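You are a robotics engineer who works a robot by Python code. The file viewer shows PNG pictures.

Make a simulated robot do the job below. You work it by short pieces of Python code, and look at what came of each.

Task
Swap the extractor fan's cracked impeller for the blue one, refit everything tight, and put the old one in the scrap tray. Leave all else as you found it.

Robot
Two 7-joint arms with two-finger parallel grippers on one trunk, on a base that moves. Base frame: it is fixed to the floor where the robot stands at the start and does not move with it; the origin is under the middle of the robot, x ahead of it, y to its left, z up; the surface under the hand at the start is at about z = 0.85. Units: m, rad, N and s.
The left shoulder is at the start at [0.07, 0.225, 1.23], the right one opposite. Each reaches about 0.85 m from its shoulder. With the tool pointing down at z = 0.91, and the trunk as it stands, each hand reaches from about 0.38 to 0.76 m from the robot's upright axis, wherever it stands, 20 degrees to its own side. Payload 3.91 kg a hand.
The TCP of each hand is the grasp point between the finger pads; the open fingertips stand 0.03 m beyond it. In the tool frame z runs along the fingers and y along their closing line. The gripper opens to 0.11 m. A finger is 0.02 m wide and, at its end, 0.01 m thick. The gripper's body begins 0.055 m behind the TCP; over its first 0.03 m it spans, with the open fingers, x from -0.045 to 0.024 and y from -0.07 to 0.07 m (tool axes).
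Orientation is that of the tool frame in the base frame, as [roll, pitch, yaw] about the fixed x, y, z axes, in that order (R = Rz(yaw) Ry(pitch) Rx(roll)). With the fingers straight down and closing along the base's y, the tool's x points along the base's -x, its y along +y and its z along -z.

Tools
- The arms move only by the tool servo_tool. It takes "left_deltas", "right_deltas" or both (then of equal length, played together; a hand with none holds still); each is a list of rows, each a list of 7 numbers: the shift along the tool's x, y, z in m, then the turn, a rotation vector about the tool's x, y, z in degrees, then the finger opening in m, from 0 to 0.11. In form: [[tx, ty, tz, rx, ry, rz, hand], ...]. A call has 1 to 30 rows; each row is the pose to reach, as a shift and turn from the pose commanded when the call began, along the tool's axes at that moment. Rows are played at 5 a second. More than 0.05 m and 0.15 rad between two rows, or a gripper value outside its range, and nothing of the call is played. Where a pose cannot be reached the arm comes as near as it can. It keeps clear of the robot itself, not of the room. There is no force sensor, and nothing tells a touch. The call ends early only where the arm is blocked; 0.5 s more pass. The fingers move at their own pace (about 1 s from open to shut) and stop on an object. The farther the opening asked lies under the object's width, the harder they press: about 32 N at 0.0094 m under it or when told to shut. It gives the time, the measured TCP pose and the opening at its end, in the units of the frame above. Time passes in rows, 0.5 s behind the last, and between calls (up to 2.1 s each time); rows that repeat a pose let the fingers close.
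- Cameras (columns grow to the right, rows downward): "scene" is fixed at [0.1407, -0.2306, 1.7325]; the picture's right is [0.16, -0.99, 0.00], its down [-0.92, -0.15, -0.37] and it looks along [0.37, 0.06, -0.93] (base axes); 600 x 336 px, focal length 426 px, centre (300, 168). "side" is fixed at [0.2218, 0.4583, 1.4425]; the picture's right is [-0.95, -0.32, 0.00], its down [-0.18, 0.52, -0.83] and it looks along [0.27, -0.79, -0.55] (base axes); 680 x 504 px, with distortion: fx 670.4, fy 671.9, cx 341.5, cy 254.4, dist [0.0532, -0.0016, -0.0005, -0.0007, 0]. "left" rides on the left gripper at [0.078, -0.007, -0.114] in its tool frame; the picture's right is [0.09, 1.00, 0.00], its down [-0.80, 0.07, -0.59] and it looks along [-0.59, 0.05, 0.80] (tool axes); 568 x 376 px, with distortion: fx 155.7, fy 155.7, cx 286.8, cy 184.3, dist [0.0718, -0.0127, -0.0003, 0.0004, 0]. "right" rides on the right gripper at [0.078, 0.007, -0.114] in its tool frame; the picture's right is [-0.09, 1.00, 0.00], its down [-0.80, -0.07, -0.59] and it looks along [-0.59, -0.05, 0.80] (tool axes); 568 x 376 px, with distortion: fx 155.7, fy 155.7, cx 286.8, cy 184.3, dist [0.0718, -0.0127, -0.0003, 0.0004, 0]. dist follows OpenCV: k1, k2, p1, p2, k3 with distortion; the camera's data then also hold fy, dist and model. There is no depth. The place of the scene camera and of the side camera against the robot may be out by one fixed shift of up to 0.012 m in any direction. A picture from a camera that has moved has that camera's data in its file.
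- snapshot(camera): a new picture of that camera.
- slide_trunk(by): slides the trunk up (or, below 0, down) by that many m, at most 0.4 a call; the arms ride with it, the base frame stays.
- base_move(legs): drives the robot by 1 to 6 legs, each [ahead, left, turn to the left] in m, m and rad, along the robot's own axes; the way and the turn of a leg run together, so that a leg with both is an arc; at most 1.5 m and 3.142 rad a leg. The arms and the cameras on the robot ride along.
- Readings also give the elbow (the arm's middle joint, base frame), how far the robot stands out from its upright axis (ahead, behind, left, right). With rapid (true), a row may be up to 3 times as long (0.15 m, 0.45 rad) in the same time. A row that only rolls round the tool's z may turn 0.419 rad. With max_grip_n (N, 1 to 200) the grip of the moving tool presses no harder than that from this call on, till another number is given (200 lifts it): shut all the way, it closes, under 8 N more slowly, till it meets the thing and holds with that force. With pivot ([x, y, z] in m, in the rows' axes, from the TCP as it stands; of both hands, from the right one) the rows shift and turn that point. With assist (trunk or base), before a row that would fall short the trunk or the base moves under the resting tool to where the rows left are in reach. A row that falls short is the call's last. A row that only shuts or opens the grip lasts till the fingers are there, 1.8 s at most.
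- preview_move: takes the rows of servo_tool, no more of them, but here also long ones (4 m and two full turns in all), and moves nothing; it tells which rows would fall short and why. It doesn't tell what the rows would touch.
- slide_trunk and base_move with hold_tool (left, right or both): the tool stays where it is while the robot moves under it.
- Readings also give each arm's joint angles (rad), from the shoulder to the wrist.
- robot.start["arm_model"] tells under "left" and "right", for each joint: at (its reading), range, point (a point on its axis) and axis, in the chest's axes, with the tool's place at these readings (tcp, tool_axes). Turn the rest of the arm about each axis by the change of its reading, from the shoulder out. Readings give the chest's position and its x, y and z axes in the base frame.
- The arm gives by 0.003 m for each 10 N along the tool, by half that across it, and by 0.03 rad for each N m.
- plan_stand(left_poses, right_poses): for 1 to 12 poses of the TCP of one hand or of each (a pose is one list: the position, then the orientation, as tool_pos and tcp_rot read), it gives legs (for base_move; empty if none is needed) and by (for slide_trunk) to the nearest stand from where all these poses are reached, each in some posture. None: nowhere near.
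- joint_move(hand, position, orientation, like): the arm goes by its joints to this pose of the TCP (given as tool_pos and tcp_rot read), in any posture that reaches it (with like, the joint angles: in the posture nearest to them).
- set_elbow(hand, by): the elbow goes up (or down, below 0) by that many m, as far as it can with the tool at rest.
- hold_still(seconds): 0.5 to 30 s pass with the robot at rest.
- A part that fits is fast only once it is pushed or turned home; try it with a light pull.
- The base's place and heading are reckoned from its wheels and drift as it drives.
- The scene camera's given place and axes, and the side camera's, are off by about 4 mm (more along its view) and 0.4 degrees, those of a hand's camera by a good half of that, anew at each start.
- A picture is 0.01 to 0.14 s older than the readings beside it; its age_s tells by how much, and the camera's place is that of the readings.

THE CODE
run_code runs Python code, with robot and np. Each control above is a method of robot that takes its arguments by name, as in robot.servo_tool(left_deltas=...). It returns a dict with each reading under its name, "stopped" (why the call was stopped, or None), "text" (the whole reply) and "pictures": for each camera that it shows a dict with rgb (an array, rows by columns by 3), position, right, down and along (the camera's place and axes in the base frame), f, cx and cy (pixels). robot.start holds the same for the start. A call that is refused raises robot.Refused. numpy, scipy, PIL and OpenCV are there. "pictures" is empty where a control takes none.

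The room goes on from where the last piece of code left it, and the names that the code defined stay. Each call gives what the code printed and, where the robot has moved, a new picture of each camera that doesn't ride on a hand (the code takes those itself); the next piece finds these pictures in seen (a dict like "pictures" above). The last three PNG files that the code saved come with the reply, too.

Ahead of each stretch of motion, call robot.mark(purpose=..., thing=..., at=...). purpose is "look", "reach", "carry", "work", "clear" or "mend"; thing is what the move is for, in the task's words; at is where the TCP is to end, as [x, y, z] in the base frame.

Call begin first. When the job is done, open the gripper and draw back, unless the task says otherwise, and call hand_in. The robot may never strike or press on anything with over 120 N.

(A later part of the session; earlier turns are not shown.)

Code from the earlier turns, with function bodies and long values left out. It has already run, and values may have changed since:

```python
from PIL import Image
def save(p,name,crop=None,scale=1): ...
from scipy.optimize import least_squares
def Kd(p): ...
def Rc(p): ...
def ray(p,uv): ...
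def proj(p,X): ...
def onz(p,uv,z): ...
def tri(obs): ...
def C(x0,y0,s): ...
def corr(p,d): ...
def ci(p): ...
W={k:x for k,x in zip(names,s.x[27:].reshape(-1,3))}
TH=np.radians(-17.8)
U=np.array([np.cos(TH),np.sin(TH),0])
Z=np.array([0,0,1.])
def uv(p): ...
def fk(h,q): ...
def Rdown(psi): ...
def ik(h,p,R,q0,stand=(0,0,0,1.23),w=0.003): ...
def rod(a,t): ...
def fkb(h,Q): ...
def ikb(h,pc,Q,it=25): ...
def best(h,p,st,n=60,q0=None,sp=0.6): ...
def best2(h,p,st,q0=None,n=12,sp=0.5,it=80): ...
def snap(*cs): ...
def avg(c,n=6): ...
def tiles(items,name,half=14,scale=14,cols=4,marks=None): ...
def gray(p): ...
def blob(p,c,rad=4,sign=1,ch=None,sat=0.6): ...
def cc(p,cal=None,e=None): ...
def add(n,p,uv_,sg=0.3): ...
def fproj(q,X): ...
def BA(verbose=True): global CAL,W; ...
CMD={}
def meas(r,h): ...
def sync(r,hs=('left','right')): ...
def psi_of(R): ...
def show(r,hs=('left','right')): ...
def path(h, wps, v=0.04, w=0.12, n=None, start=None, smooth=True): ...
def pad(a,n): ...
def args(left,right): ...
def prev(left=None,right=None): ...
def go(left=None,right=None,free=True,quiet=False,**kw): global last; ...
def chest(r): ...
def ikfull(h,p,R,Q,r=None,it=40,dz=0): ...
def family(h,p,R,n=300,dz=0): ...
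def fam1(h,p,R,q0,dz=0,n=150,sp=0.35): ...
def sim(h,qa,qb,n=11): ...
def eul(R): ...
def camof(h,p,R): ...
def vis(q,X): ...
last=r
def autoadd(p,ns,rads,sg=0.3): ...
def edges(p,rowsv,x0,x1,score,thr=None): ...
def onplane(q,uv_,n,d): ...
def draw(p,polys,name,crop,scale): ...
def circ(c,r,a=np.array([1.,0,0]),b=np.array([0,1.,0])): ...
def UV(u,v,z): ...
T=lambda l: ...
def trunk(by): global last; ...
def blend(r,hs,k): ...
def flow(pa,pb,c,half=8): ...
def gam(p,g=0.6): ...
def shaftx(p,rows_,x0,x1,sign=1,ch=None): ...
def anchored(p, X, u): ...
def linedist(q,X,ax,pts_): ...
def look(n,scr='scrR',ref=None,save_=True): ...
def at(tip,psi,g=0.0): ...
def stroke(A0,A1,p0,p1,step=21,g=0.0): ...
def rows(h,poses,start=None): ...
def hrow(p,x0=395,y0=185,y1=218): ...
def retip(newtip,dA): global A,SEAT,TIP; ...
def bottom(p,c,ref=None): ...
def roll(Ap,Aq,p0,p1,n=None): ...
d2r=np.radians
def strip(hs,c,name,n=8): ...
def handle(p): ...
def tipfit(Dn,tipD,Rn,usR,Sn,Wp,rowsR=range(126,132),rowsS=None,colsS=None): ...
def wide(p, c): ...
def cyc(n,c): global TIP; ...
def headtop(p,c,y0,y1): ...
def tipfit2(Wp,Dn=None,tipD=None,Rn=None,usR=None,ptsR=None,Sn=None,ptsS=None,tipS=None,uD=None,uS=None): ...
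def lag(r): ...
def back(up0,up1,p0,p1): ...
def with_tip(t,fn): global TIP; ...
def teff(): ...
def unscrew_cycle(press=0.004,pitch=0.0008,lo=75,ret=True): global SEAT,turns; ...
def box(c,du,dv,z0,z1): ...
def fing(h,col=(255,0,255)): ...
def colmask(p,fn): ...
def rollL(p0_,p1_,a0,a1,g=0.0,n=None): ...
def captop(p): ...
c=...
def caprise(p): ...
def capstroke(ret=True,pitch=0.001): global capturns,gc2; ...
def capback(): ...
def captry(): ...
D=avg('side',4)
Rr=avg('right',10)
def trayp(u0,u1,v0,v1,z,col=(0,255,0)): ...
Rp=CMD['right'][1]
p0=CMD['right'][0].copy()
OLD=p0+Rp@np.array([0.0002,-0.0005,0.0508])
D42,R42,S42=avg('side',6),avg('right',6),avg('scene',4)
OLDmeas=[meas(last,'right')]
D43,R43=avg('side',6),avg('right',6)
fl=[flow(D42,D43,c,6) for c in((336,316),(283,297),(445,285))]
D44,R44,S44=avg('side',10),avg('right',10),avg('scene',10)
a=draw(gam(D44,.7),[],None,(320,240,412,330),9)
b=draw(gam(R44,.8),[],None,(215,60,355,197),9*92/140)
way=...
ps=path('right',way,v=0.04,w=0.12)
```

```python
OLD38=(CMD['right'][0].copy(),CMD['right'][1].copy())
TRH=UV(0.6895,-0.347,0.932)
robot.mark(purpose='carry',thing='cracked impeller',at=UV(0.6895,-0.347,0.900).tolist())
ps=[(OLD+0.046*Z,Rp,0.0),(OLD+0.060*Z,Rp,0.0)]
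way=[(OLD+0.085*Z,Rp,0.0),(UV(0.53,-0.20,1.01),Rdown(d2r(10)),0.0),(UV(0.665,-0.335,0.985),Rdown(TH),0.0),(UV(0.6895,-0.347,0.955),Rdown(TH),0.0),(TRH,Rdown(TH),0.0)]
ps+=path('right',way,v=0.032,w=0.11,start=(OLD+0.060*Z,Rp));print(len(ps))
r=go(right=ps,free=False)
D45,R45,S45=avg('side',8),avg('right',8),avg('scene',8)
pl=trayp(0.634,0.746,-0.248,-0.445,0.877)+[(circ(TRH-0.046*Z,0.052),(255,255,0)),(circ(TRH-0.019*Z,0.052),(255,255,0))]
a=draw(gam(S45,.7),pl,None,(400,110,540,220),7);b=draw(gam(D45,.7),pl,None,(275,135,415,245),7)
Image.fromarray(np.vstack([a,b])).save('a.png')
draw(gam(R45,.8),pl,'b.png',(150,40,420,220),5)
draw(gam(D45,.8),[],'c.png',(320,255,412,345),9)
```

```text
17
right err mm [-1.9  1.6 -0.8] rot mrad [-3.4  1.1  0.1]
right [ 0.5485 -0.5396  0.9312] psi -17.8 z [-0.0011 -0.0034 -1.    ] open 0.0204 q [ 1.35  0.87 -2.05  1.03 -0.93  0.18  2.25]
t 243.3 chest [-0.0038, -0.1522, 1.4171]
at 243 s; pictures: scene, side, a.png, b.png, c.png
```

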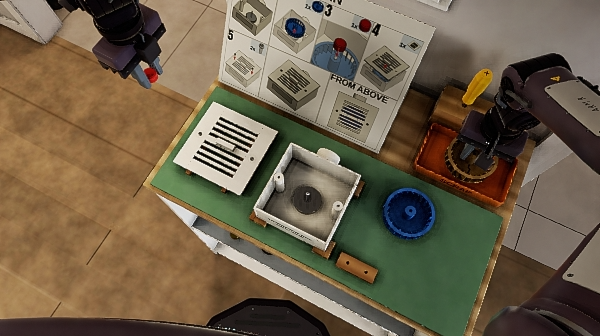

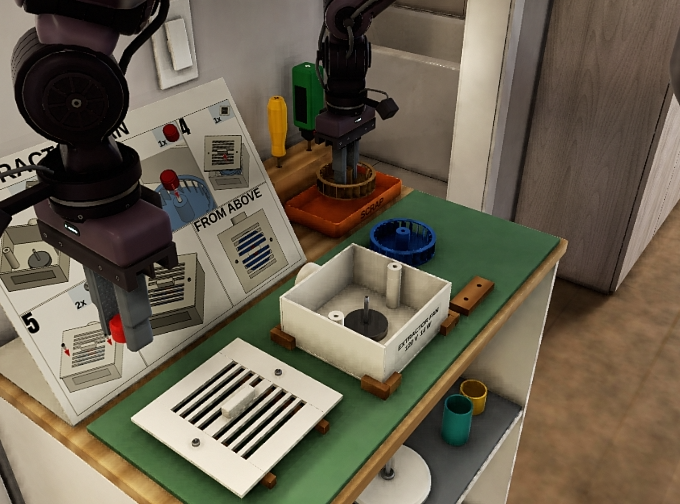

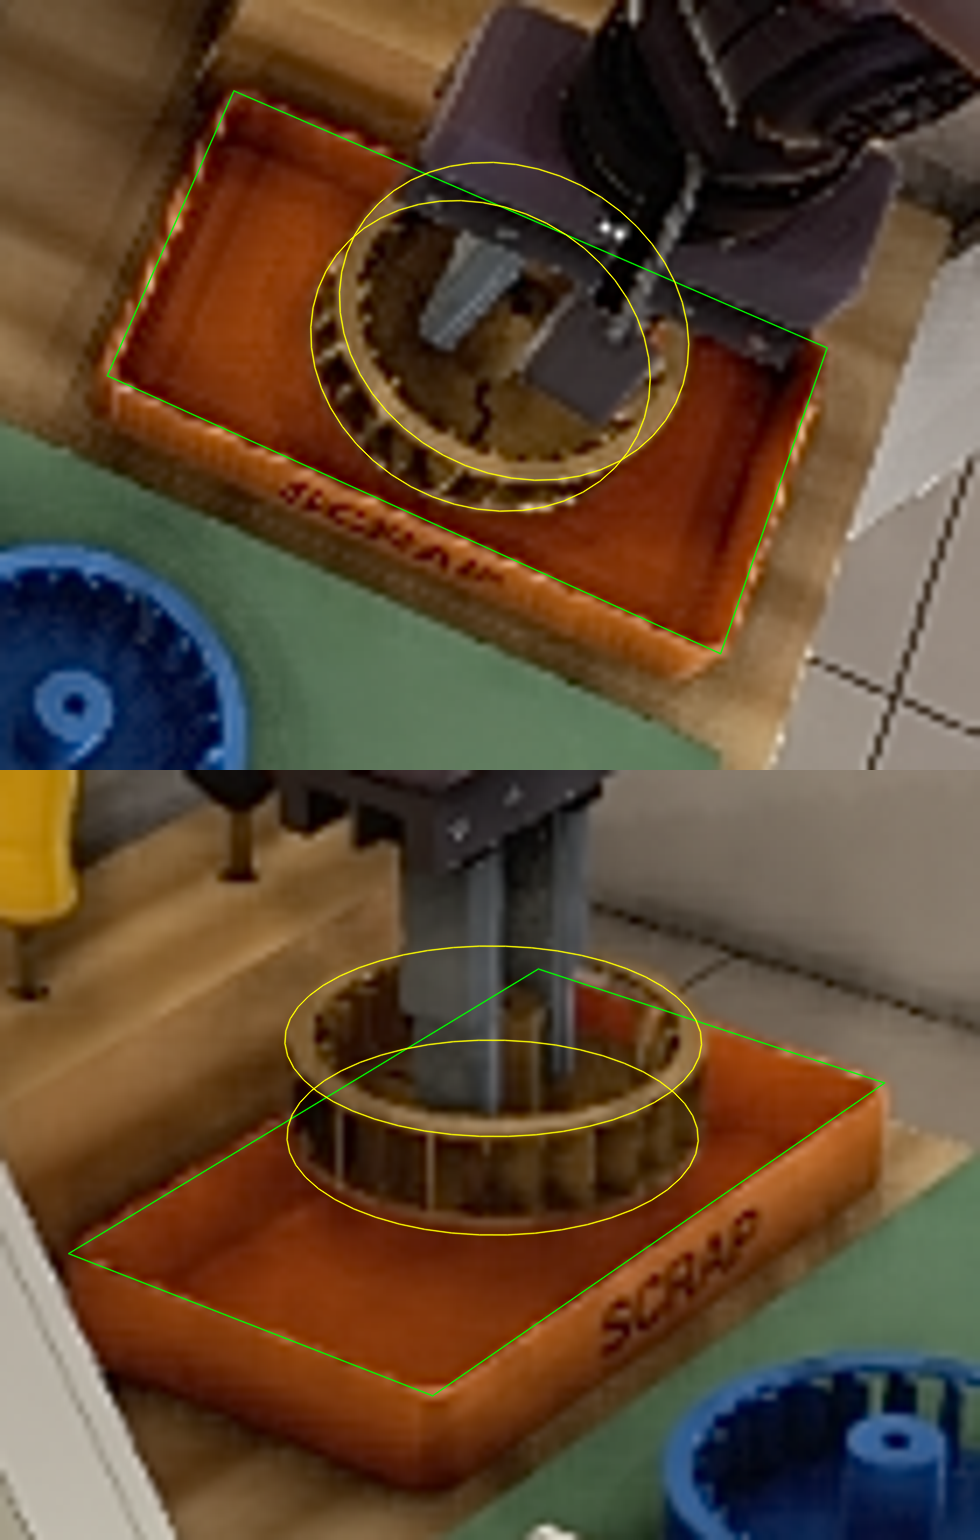

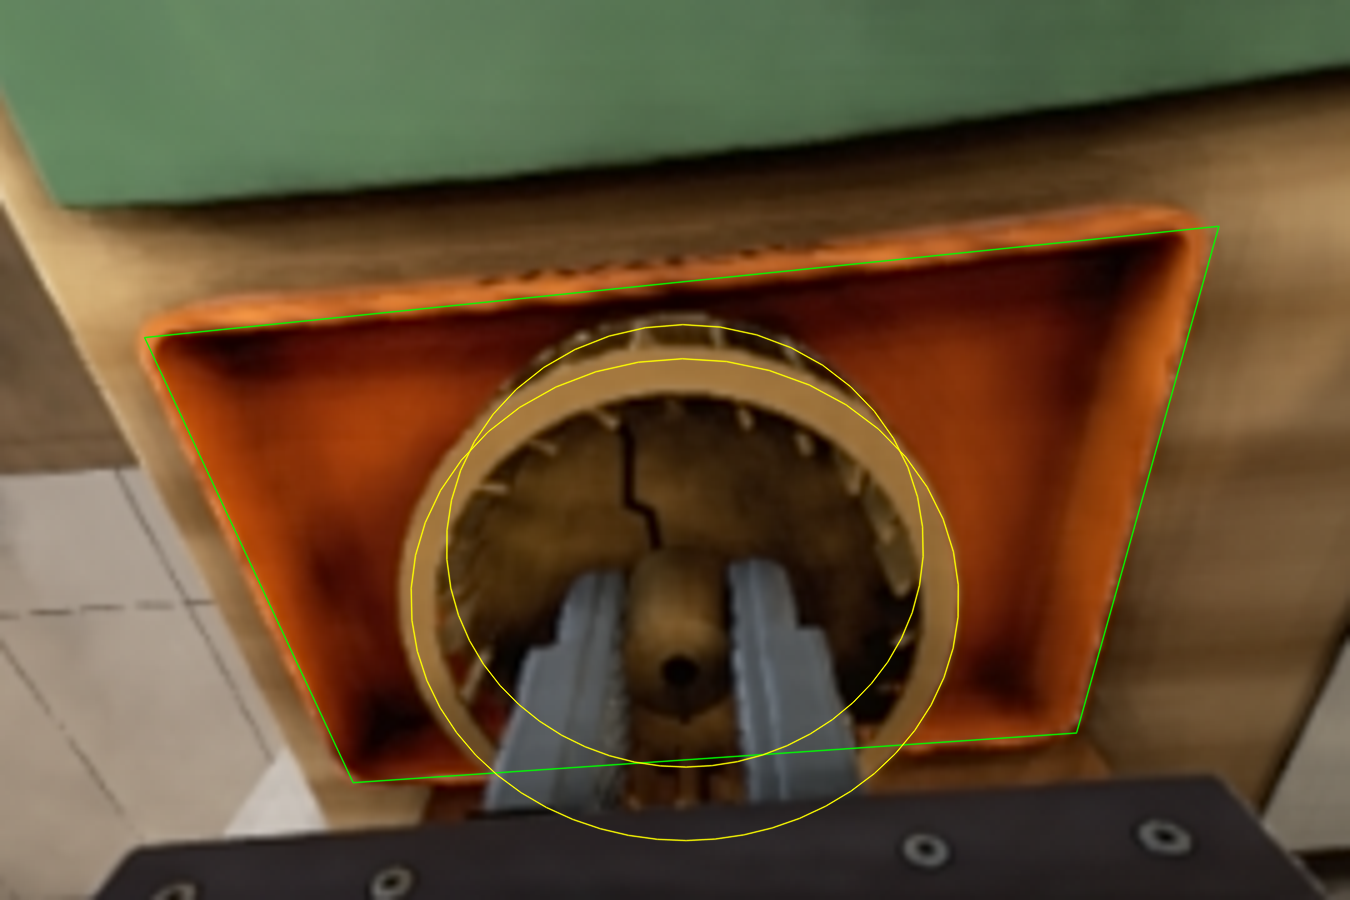

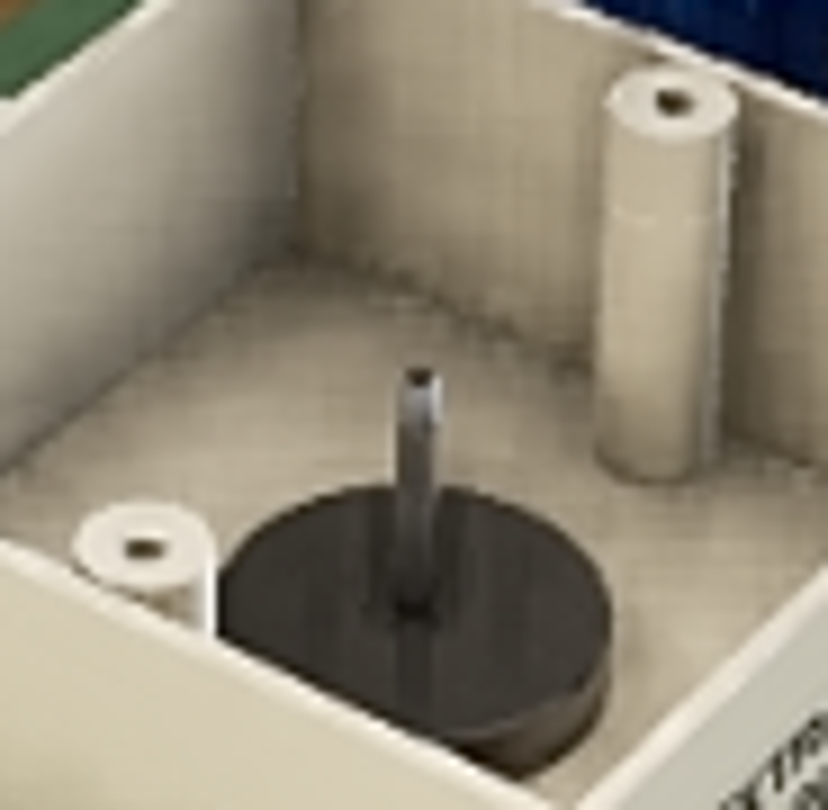

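```python
q=cc(R45);pm,Rm=meas(last,'right');print(uv(pm))
for n,px,z in(('front inner',(286,97.4),.877),('front outer',(286,94.4),.877),('back R',(350,189),.877),('back L',(234,196.6),.877),('imp bottom front',(286,102.6),.886),('imp bottom front',(286,102.6),.888),('imp top front',(286,108.6),.913),('imp top front',(286,108.6),.915),('bore',(285.8,174.2),.922),('bore',(285.8,174.2),.924)):
    print(n,uv(onz(q,np.array(px),z)))
# generic edge-based fit of circles
from scipy import ndimage as ndi
def edgepts(p,C,r,zc,chan,angs,sign,w=3.0):
    # outer edge of a horizontal circle; returns subpixel edge points
    q=cc(p);out=[]
    for a in angs:
        d=np.array([np.cos(a),np.sin(a),0]);t=np.array([-d[1],d[0],0]);X=np.array([C[0],C[1],zc])+r*d
        u=fproj(q,X);tt=fproj(q,X+1e-3*t)-u;n=np.array([tt[1],-tt[0]]);n/=np.linalg.norm(n)
        if n@(fproj(q,X+1e-3*d)-u)<0:n=-n
        s=np.arange(-w,w+.01,.1);P_=u+s[:,None]*n-.5
        v=ndi.map_coordinates(chan,[P_[:,1],P_[:,0]],order=3,mode='nearest');g=sign*np.gradient(v)
        i=g[3:-3].argmax()+3;gg=np.clip(g-0.5*g[i],0,None);lo=i;hi=i
        while lo>0 and gg[lo-1]>0:lo-=1
        while hi<len(s)-1 and gg[hi+1]>0:hi+=1
        if g[i]>0:out.append((*(u+n*(s[lo:hi+1]@gg[lo:hi+1])/gg[lo:hi+1].sum()),g[i]*10,a))
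    return np.array(out)
def cfit(obs,C0,r0,fixr=False,fixz=False):
    # obs: list of (picture, pts)
    def res(x):
        C=np.array([x[0],x[1],C0[2] if fixz else x[2]]);r=r0 if fixr else x[3];o=[]
        for p,pts in obs:
            q=cc(p);X=np.array([onz(q,u[:2],C[2]) for u in pts]);d=X-C;d[:,2]=0;d/=np.linalg.norm(d,axis=1)[:,None]
            t=np.c_[-d[:,1],d[:,0],0*d[:,0]];u=fproj(q,C+r*d);tt=fproj(q,C+r*d+1e-3*t)-u;n=np.c_[tt[:,1],-tt[:,0]];n/=np.linalg.norm(n,axis=1)[:,None]
            o.append(((pts[:,:2]-u)*n).sum(1))
        return np.concatenate(o+[[1e-3*(x[2]-C0[2]),1e-3*(x[3]-r0)]])
    s=least_squares(res,np.r_[C0,r0],loss='soft_l1',f_scale=0.2,x_scale=1e-3);return s.x,np.median(np.abs(s.fun))
A=np.radians(np.arange(0,360,4))
blue=lambda p:p['f32'][:,:,2]
bh=W['bluehub']
eS=edgepts(S45,bh,0.0465,0.882,blue(S45),A,1,2);eD=edgepts(D45,bh,0.0465,0.882,blue(D45),A,1,2)
print('inner rim',cfit([(S45,eS),(D45,eD)],np.r_[bh[:2],0.882],0.046))
eS=edgepts(S45,bh,0.052,0.882,blue(S45),A,-1,2);eD=edgepts(D45,bh,0.052,0.882,blue(D45),A,-1,2)
print('outer rim',cfit([(S45,eS),(D45,eD)],np.r_[bh[:2],0.882],0.052))
eS=edgepts(S45,bh,0.0108,0.891,blue(S45),A,-1,1.5);eD=edgepts(D45,bh,0.0108,0.891,blue(D45),A,-1,1.5)
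print('hub',cfit([(S45,eS),(D45,eD)],np.r_[bh[:2],0.891],0.0108))
X,res=tri([(cc(S45),blob(S45,(307.5,194),2,1)),(cc(D45),np.array([320+420/9,255+376/9]))]);print('shaft',X,res)
draw(gam(S45,.8),[([X],(0,255,0))],'a.png',(290,178,326,216),20)
```

```text
[ 0.6872 -0.3461  0.9312]
front inner [ 0.6331 -0.3428  0.877 ]
front outer [ 0.6308 -0.3426  0.877 ]
back R [ 0.7486 -0.2669  0.877 ]
back L [ 0.748  -0.4267  0.877 ]
imp bottom front [ 0.6359 -0.343   0.886 ]
imp bottom front [ 0.6356 -0.343   0.888 ]
imp top front [ 0.6356 -0.3428  0.913 ]
imp top front [ 0.6352 -0.3428  0.915 ]
bore [ 0.6886 -0.3479  0.922 ]
bore [ 0.6873 -0.3477  0.924 ]
inner rim (array([ 0.4149, -0.4242,  0.8825,  0.0457]), np.float64(0.15303544347078854))
outer rim (array([ 0.415 , -0.4241,  0.8823,  0.0524]), np.float64(0.12726666273780135))
hub (array([ 0.415 , -0.4241,  0.8908,  0.0111]), np.float64(0.10335228319945267))
shaft [ 0.4096 -0.2151  0.9116] [ 0.3 -2.4  1.4  0.7]
at 243 s; pictures: a.png
```

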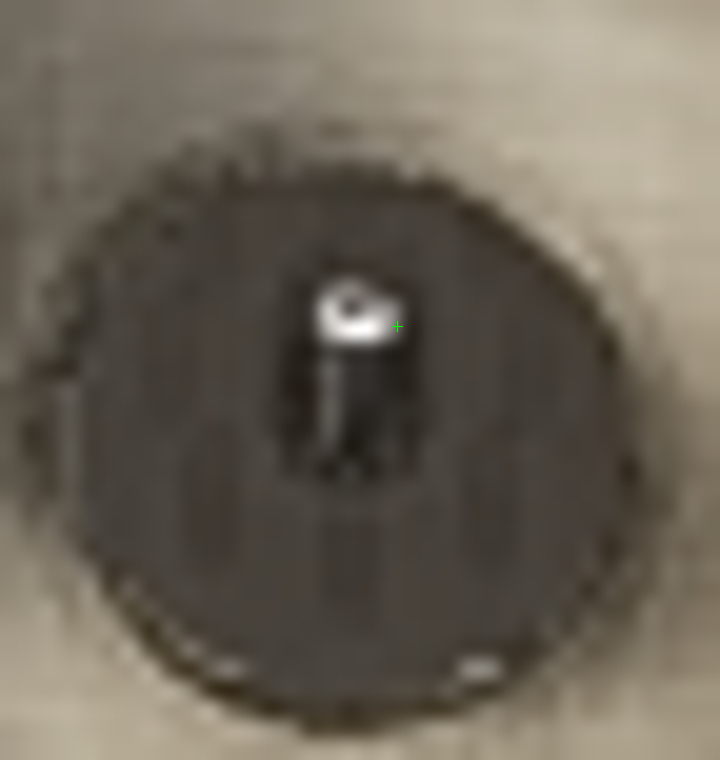

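```python
TRP=UV(0.6907,-0.347,0.8988);Rt=Rdown(TH)
robot.mark(purpose='carry',thing='cracked impeller',at=TRP.tolist())
ps=[(UV(0.6905,-0.347,z),Rt,0.0) for z in(0.926,0.917,0.909,0.903,0.900)]+[(TRP,Rt,0.0)]
r=go(right=ps,free=False)
D46,R46,S46=avg('side',6),avg('right',6),avg('scene',6)
pl=trayp(0.634,0.746,-0.248,-0.445,0.877)+[(circ(TRP-0.018*Z,0.052),(255,255,0))]
a=draw(gam(S46,.7),pl,None,(400,110,540,220),7);b=draw(gam(D46,.7),pl,None,(275,135,415,245),7)
Image.fromarray(np.vstack([a,b])).save('a.png')
draw(gam(R46,.8),[],'b.png',(150,40,420,220),5)
print([flow(R45,R46,c,7) for c in((277,135),(286,113),(286,172))])
```

```text
right err mm [-2.7 -0.1 -0.7] rot mrad [-4.4  1.4  0.1]
right [ 0.5489 -0.5416  0.8981] psi -17.8 z [-0.0014 -0.0044 -1.    ] open 0.0204 q [ 1.26  0.8  -2.04  0.91 -0.87  0.22  2.24]
t 245.5 chest [-0.0034, -0.152, 1.4171]
[(array([-0.02,  0.  ], dtype=float32), 0.987), (array([-0.18,  0.1 ], dtype=float32), 0.964), (array([ 0.01, -0.08], dtype=float32), 0.996)]
at 245 s; pictures: scene, side, a.png, b.png
```

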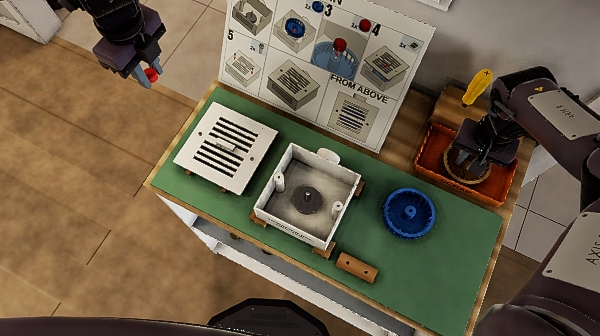

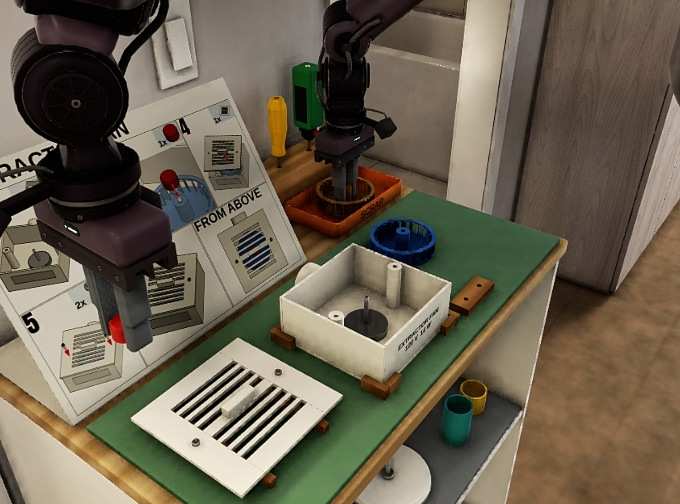

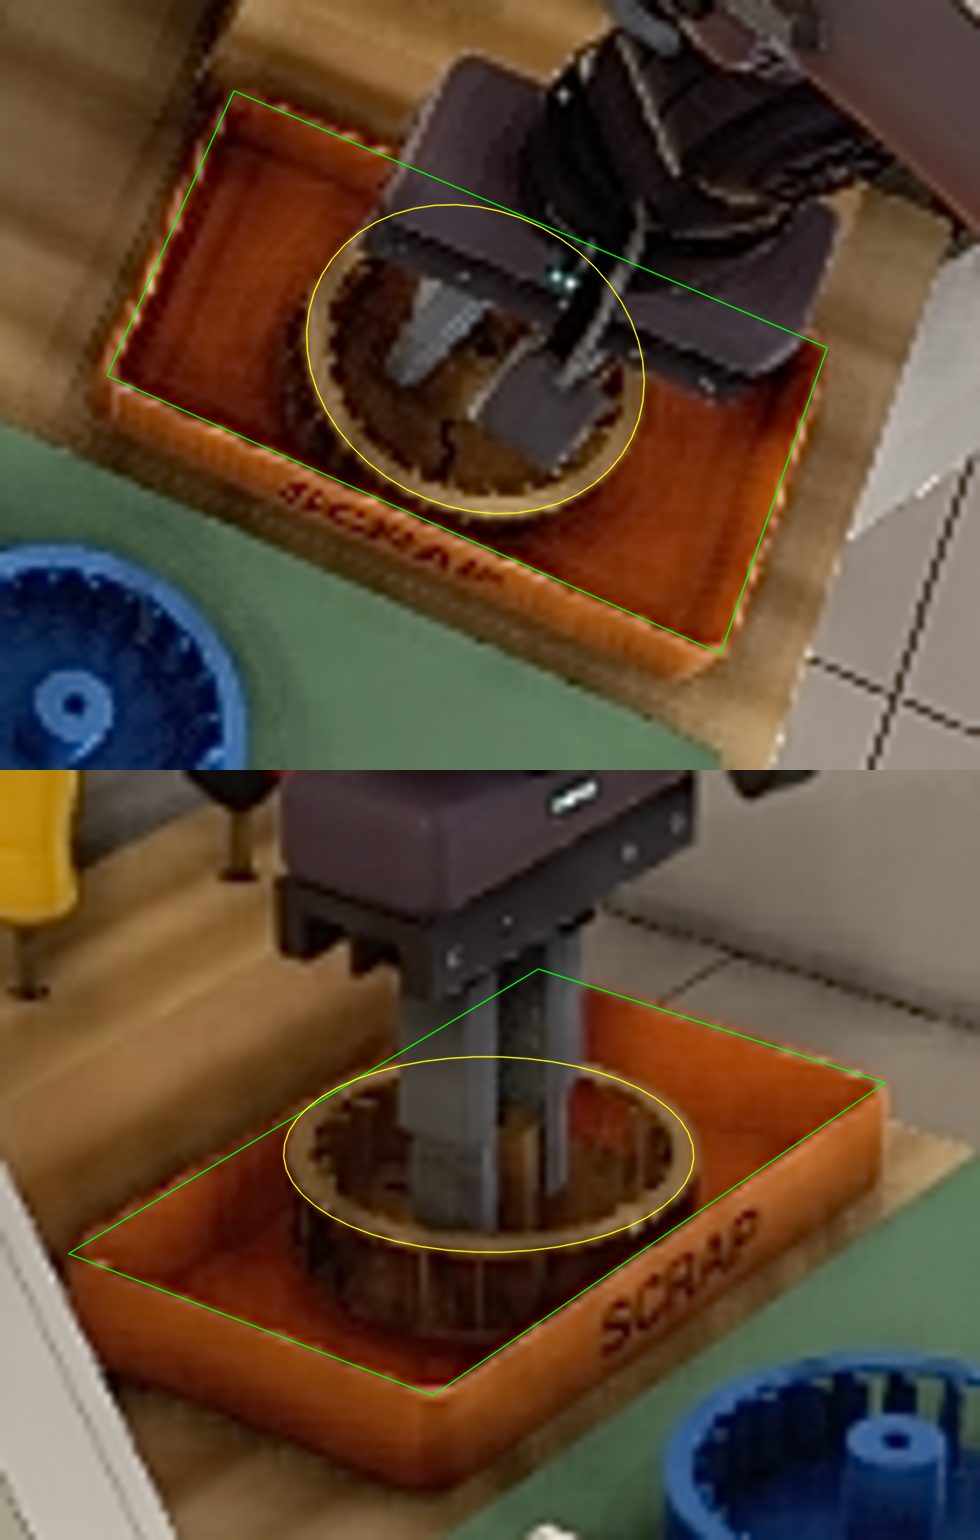

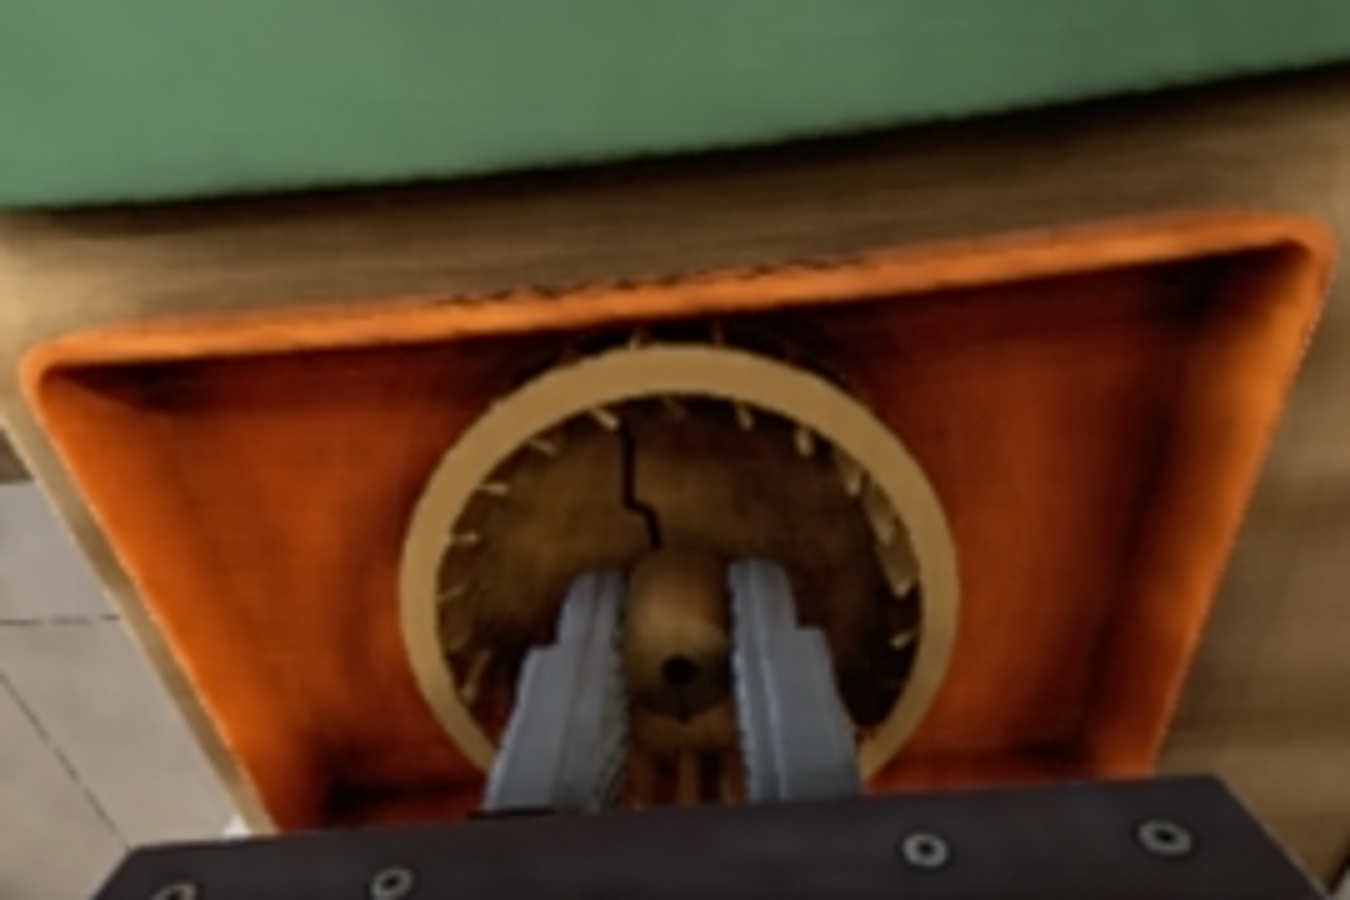

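```python
robot.mark(purpose='clear',thing='cracked impeller',at=(TRP+0.045*Z).tolist())
go(right=[(TRP,Rt,0.036)],free=False,quiet=True)
BH=np.array([0.4148,-0.4250,0.9455])
robot.mark(purpose='reach',thing='blue impeller',at=[0.4148,-0.4250,0.900])
way=[(TRP+0.045*Z,Rt,0.04),(UV(0.645,-0.33,0.965),Rdown(TH+d2r(10)),0.04),(BH+0.018*Z+0.02*U,Rp,0.04),(BH,Rp,0.04)]
ps=[(TRP+0.008*Z,Rt,0.04)]+path('right',way,v=0.035,w=0.12,start=(TRP+0.008*Z,Rt));ps=[(p,R,0.04) for p,R,g in ps];print(len(ps))
r=go(right=ps,free=False)
D47,R47,S47=avg('side',6),avg('right',8),avg('scene',6)
pl=trayp(0.634,0.746,-0.248,-0.445,0.877)+[(circ(TRP-0.018*Z,0.052),(255,255,0))]
draw(gam(D47,.7),pl,'a.png',(275,135,455,275),6)
pl=fing('right')+[(circ((0.415,-0.4241,0.8908),0.011),(0,255,0)),(circ((0.415,-0.4241,0.8823),0.0524),(0,255,0))]
draw(gam(R47,.8),pl,'b.png',(235,90,335,200),9)
```

```text
12
right err mm [-0.5  0.4 -1.3] rot mrad [ 0.8  2.7 -4.2]
right [ 0.4143 -0.4246  0.9442] psi 29.8 z [-0.0035  0.0021 -1.    ] open 0.0403 q [ 1.47  1.07 -2.16  1.79 -0.92 -0.18  1.83]
t 249.4 chest [-0.0041, -0.1517, 1.4096]
at 249 s; pictures: scene, side, a.png, b.png
```

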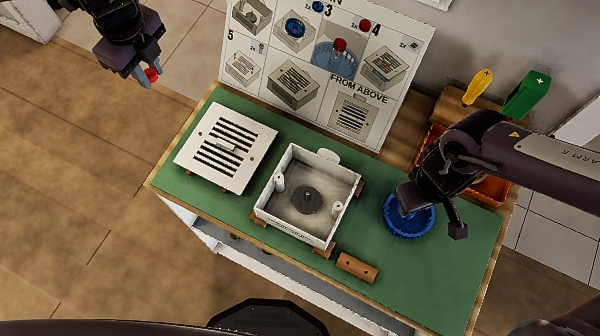

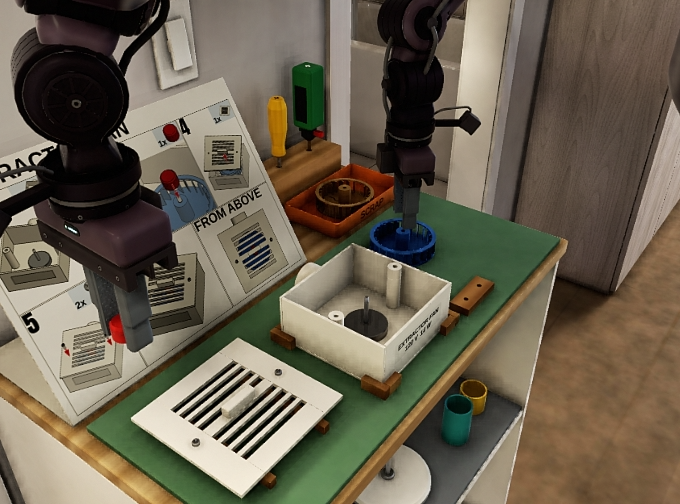

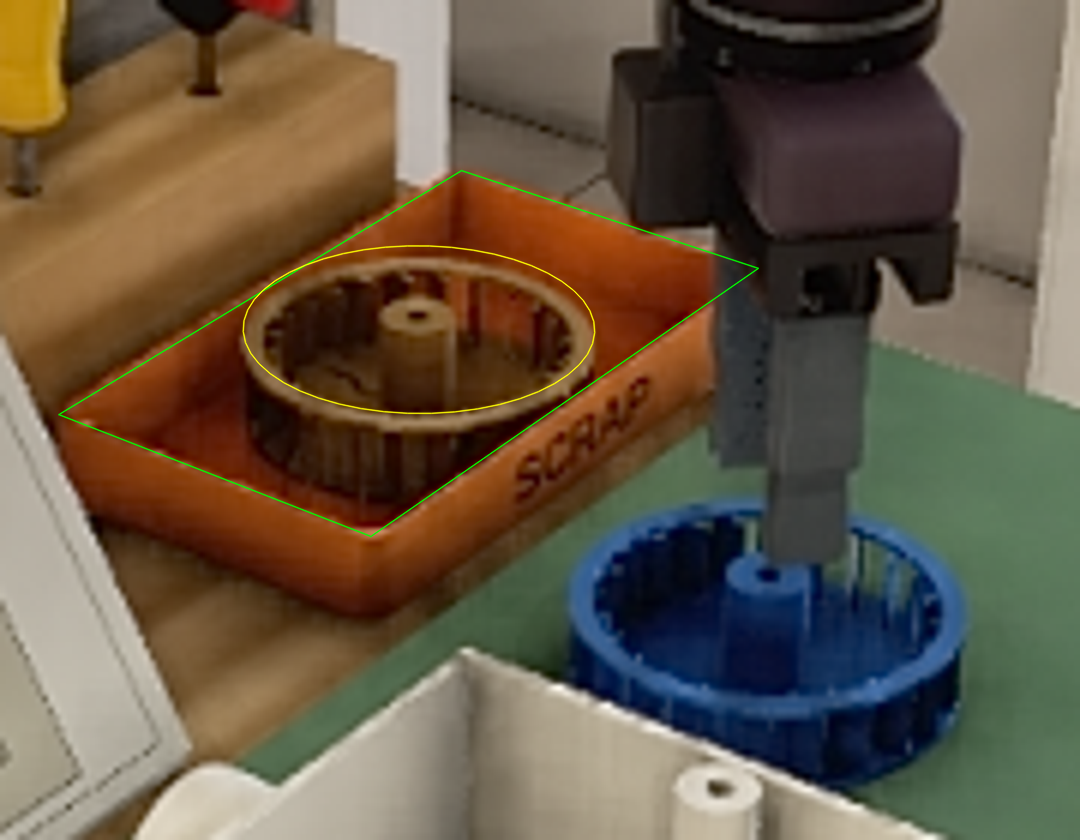

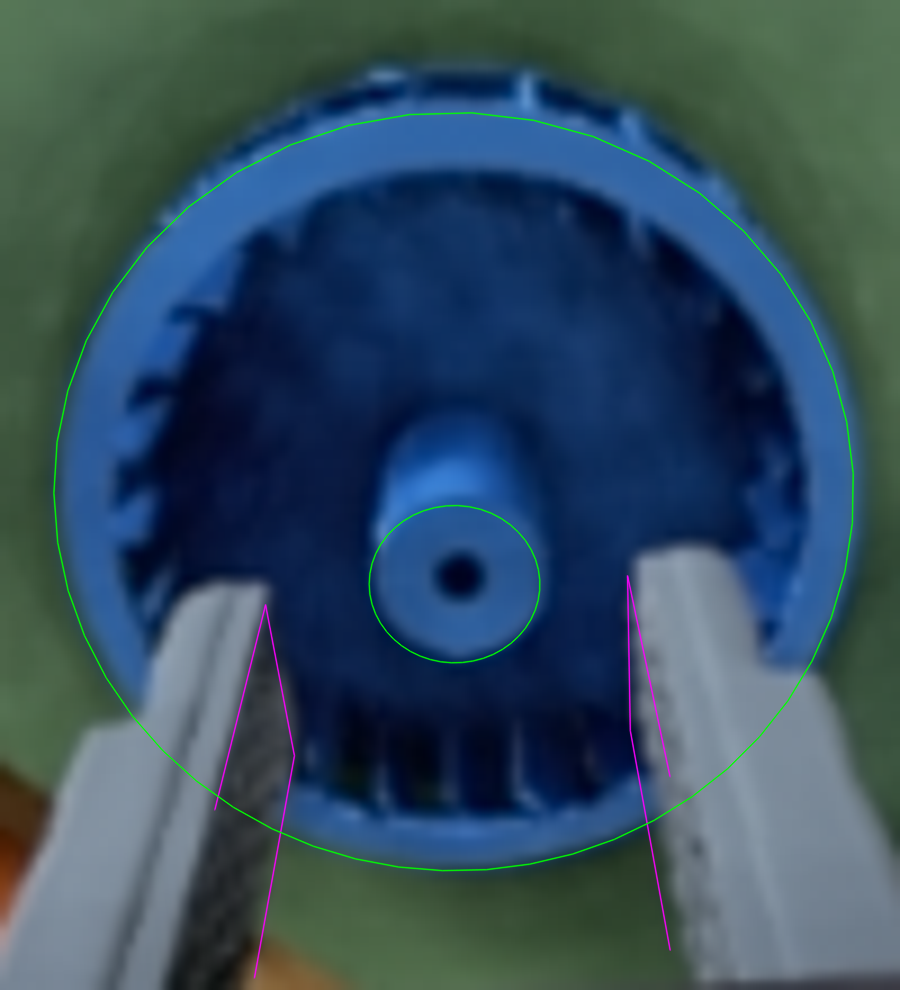

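```python
TC={}
for h in('left','right'):
    s=robot.snapshot(camera=h);p=s['pictures'][h];p['name']=h;pm,Rm=meas(s,h);q=cc(p)
    t=dict(q);t['position']=Rm.T@(q['position']-pm)
    for k in('right','down','along'):t[k]=Rm.T@np.array(q[k])
    TC[h]=t;print(h,t['position'],t['along'],pm)
def tcirc(p,chan,C0,r0,sign,angs,w=2.5,fixr=True,tilt=(0,0)):
    # circle in the tool frame (normal = tool z)
    q=TC[p['name']];C=np.array(C0,float);r=r0
    for it in range(3):
        pts=[]
        for a in angs:
            d=np.array([np.cos(a),np.sin(a),0]);t=np.array([-d[1],d[0],0]);X=C+r*d
            u=fproj(q,X);tt=fproj(q,X+1e-3*t)-u;n=np.array([tt[1],-tt[0]]);n/=np.linalg.norm(n)
            if n@(fproj(q,X+1e-3*d)-u)<0:n=-n
            s=np.arange(-w,w+.01,.1);P_=u+s[:,None]*n-.5
            v=ndi.map_coordinates(chan,[P_[:,1],P_[:,0]],order=3,mode='nearest');g=sign*np.gradient(v);i=g[3:-3].argmax()+3
            gg=np.clip(g-0.5*g[i],0,None);lo=hi=i
            while lo>0 and gg[lo-1]>0:lo-=1
            while hi<len(s)-1 and gg[hi+1]>0:hi+=1
            if g[i]>0:pts.append((u+n*(s[lo:hi+1]@gg[lo:hi+1])/gg[lo:hi+1].sum(),n,d))
        f=lambda x:np.array([(u-fproj(q,x+r*d))@n for u,n,d in pts])
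        s=least_squares(f,C,loss='soft_l1',f_scale=0.2,x_scale=1e-3);C=s.x
    return C.round(5),round(float(np.median(np.abs(s.fun))),2)
A1=np.radians(np.arange(-105,106,3))
red=lambda p:p['f32'][:,:,0]
for n,p,z in(('Rr',Rr,.07),('R42',R42,.018),('R43',R43,.018),('R44',R44,.018),('R45',R45,.018)):
    print(n,tcirc(p,red(p),(0,0,z),0.0457,1,A1))
print('blue',tcirc(R47,blue(R47),(0,0,.062),0.0457,1,A1),tcirc(R47,blue(R47),(0,0,.053),0.0111,-1,np.radians(np.arange(70,291,5)),1.5))
c=blob(R47,(286,154),3.5,1,2);print(c,onz(TC['right'],c,0.0535))
```

```text
Traceback (most recent call last):
  File "code105", line 3, in <module>
    s=robot.snapshot(camera=h);p=s['pictures'][h];p['name']=h;pm,Rm=meas(s,h);q=cc(p)
                                                                    ~~~~^^^^^
  File "code15", line 3, in meas
    def meas(r,h): return np.array(r[h+'_tool_pos']),Rot.from_euler('xyz',r[h+'_tcp_rot']).as_matrix()
                                   ~^^^^^^^^^^^^^^^
KeyError: 'left_tool_pos'
at 249 s; pictures: none, as the robot has not moved
```

```python
print(robot.start['pictures'].keys())
TC={}
for h in('left','right'):
    s=robot.start;p=dict(s['pictures'][h]) if h in s['pictures'] else None
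    p['name']=h;pm,Rm=meas(s,h);q=cc(p)
    t=dict(q);t['position']=Rm.T@(q['position']-pm)
    for k in('right','down','along'):t[k]=Rm.T@np.array(q[k])
    TC[h]=t;print(h,t['position'],t['along'],Rm.T@(np.array(p['position'])-pm))
def tcirc(p,chan,C0,r0,sign,angs,w=2.5):
    q=TC[p['name']];C=np.array(C0,float);r=r0
    for it in range(3):
        pts=[]
        for a in angs:
            d=np.array([np.cos(a),np.sin(a),0]);t=np.array([-d[1],d[0],0]);X=C+r*d
            u=fproj(q,X);tt=fproj(q,X+1e-3*t)-u;n=np.array([tt[1],-tt[0]]);n/=np.linalg.norm(n)
            if n@(fproj(q,X+1e-3*d)-u)<0:n=-n
            s=np.arange(-w,w+.01,.1);P_=u+s[:,None]*n-.5
            v=ndi.map_coordinates(chan,[P_[:,1],P_[:,0]],order=3,mode='nearest');g=sign*np.gradient(v);i=g[3:-3].argmax()+3
            gg=np.clip(g-0.5*g[i],0,None);lo=hi=i
            while lo>0 and gg[lo-1]>0:lo-=1
            while hi<len(s)-1 and gg[hi+1]>0:hi+=1
            if g[i]>0:pts.append((u+n*(s[lo:hi+1]@gg[lo:hi+1])/gg[lo:hi+1].sum(),n,d))
        f=lambda x:np.array([(u-fproj(q,x+r*d))@n for u,n,d in pts])
        s=least_squares(f,C,loss='soft_l1',f_scale=0.2,x_scale=1e-3);C=s.x
    return (C*1000).round(2),round(float(np.median(np.abs(s.fun))),2)
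A1=np.radians(np.arange(-105,106,3))
red=lambda p:p['f32'][:,:,0]
for n,p,z in(('Rr',Rr,.07),('R42',R42,.018),('R43',R43,.018),('R44',R44,.018),('R45',R45,.018)):
    print(n,tcirc(p,red(p),(0,0,z),0.0457,1,A1))
print('blue',tcirc(R47,blue(R47),(0,0,.062),0.0457,1,A1),tcirc(R47,blue(R47),(0,0,.053),0.0111,-1,np.radians(np.arange(70,291,5)),1.5))
c=blob(R47,(286,154),3.5,1,2);print(c,onz(TC['right'],c,0.0535))
```

```text
dict_keys(['scene', 'right', 'left', 'side'])
left [ 0.0773 -0.0085 -0.1145] [-0.5912  0.0544  0.8047] [ 0.0772 -0.0081 -0.1147]
right [ 0.0793  0.0065 -0.113 ] [-0.5912 -0.0509  0.8049] [ 0.0794  0.0061 -0.1136]
Rr (array([ 1.57, -1.84, 68.43]), 0.1)
R42 (array([ 2.34, -0.83, 16.15]), 0.12)
R43 (array([ 2.34, -0.85, 16.07]), 0.1)
R44 (array([ 2.48, -0.98, 15.33]), 0.11)
R45 (array([ 2.39, -0.86, 15.73]), 0.09)
blue (array([ 0.27, -0.72, 62.28]), 0.16) (array([ 0.07, -0.75, 53.85]), 0.08)
[286.1283 154.0484] [ 0.0004 -0.0009  0.0535]
at 249 s; pictures: none, as the robot has not moved
```

```python
BG=BH+Rp@np.array([-0.001,0.0003,0.0462]);print(BG)
robot.mark(purpose='reach',thing='blue impeller',at=BG.tolist())
ps=path('right',[(BG,Rp,0.032)],v=0.018)+[(BG,Rp,0.032),(BG,Rp,0.0)]
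r=go(right=ps,free=False)
R48=avg('right',6);c48=tcirc(R48,blue(R48),(0.002,0,.016),0.0457,1,A1);print(c48)
if 0.018<r['right_opening']<0.023 and not r['stopped']:
    off=(c48[0]-[2.42,-0.9,15.7])/1000;print(off)
    BT=OLD-Rp@off
    robot.mark(purpose='carry',thing='blue impeller',at=BT.tolist())
    ps=[(BG+0.002*Z,Rp,0.0),(BG+0.008*Z,Rp,0.0)]
    way=[(BG+0.055*Z,Rp,0.0),(np.array([BG[0],BG[1]+0.03,0.992]),Rp,0.0),(np.array([BT[0],BT[1]-0.02,0.998]),Rp,0.0),(BT+0.072*Z,Rp,0.0)]
    ps+=path('right',way,v=0.03,start=(BG+0.008*Z,Rp))+[(BT+dz*Z,Rp,0.0) for dz in(0.060,0.051,0.047)];print(len(ps))
    for p,_,_ in ps:print(uv(p).round(3),end=' ')
```

```text
[ 0.4155 -0.4242  0.8993]
right err mm [-1.3  0.1 -1.2] rot mrad [-4.1 -1.2 -4.2]
right [ 0.4142 -0.4241  0.8981] psi 29.8 z [ 0.0004 -0.0027 -1.    ] open 0.0208 q [ 1.35  0.99 -2.16  1.67 -0.8  -0.2   1.8 ]
t 251.5 chest [-0.004, -0.1516, 1.4096]
(array([ 1.29, -0.83, 14.91]), 0.15)
[-0.0011  0.0001 -0.0008]
16
[ 0.525 -0.277  0.901] [ 0.525 -0.277  0.907] [ 0.525 -0.277  0.923] [ 0.525 -0.277  0.952] [ 0.52  -0.261  0.975] [ 0.513 -0.241  0.992] [ 0.503 -0.214  0.993] [ 0.493 -0.187  0.994] [ 0.483 -0.159  0.996] [ 0.473 -0.132  0.997] [ 0.463 -0.105  0.998] [ 0.457 -0.086  0.992] [ 0.454 -0.077  0.987] [ 0.454 -0.077  0.975] [ 0.454 -0.077  0.966] [ 0.454 -0.077  0.962]
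at 252 s; pictures: scene, side
```

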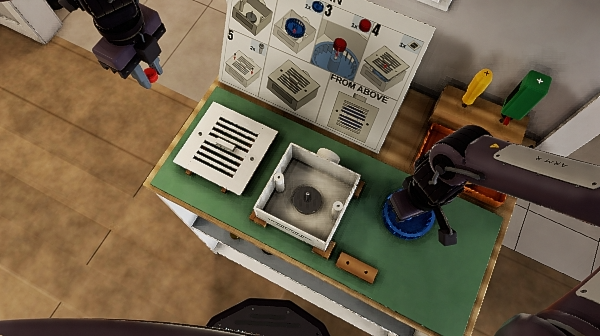

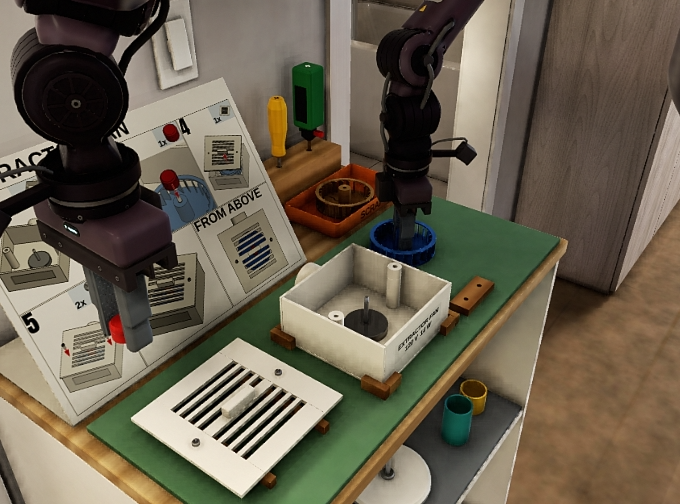

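```python
r=go(right=ps,free=False)
D49,R49,S49=avg('side',10),avg('right',10),avg('scene',10)
print(tcirc(R49,blue(R49),(0.002,0,.016),0.0457,1,A1))
a=draw(gam(D49,.7),[],None,(320,240,412,330),9);b=draw(gam(R49,.8),[],None,(215,60,355,197),9*92/140)
Image.fromarray(np.hstack([a[:808],b[:808]])).save('a.png')
draw(gam(S49,.7),[],'b.png',(270,165,350,230),10)
def impfit(Dp,Sp,kind,z):
    ch=(lambda p:p['f32'][:,:,0]) if kind=='old' else blue
    C=np.array([0.4102,-0.2112,z]);out=[]
    for it in range(2):
        qd=cc(Dp);a0=np.arctan2(*(qd['position']-C)[[1,0]])
        Ad=a0+np.radians(np.r_[np.arange(-125,-25,3),np.arange(25,126,3)]);As=np.radians(np.arange(100,200,3))
        eD=edgepts(Dp,C,0.0457,C[2],ch(Dp),Ad,1,2.2);eS=edgepts(Sp,C,0.0457,C[2],ch(Sp),As,1,2)
        x,m=cfit([(Dp,eD),(Sp,eS)],C,0.0457,fixr=True);C=x[:3]
    return C.round(5),round(m,2)
print('old42',impfit(D42,S42,'old',0.898),'old44',impfit(D44,S44,'old',0.936),'blue',impfit(D49,S49,'blue',0.945))
print('housing',[flow(D44,D49,c,6) for c in((283,297),(445,285),(384,345))])
```

```text
right err mm [-1.2 -1.4 -1. ] rot mrad [-2.5  4.3 -2.2]
right [ 0.4074 -0.2139  0.9612] psi 29.9 z [-0.0051 -0.0011 -1.    ] open 0.0207 q [ 1.39  0.51 -1.99  1.72 -1.09 -0.23  2.35]
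t 255.8 chest [-0.0043, -0.1499, 1.4152]
(array([-1.73,  1.33, 23.8 ]), 0.42)
old42 (array([ 0.4097, -0.2085,  0.9005]), np.float64(0.23)) old44 (array([ 0.4091, -0.2094,  0.9388]), np.float64(0.17)) blue (array([ 0.4077, -0.2113,  0.9477]), np.float64(0.21))
housing [(array([-0.04,  0.  ], dtype=float32), 0.999), (array([0.03, 0.  ], dtype=float32), 0.993), (array([ 0.04, -0.02], dtype=float32), 0.999)]
at 256 s; pictures: scene, side, a.png, b.png
```

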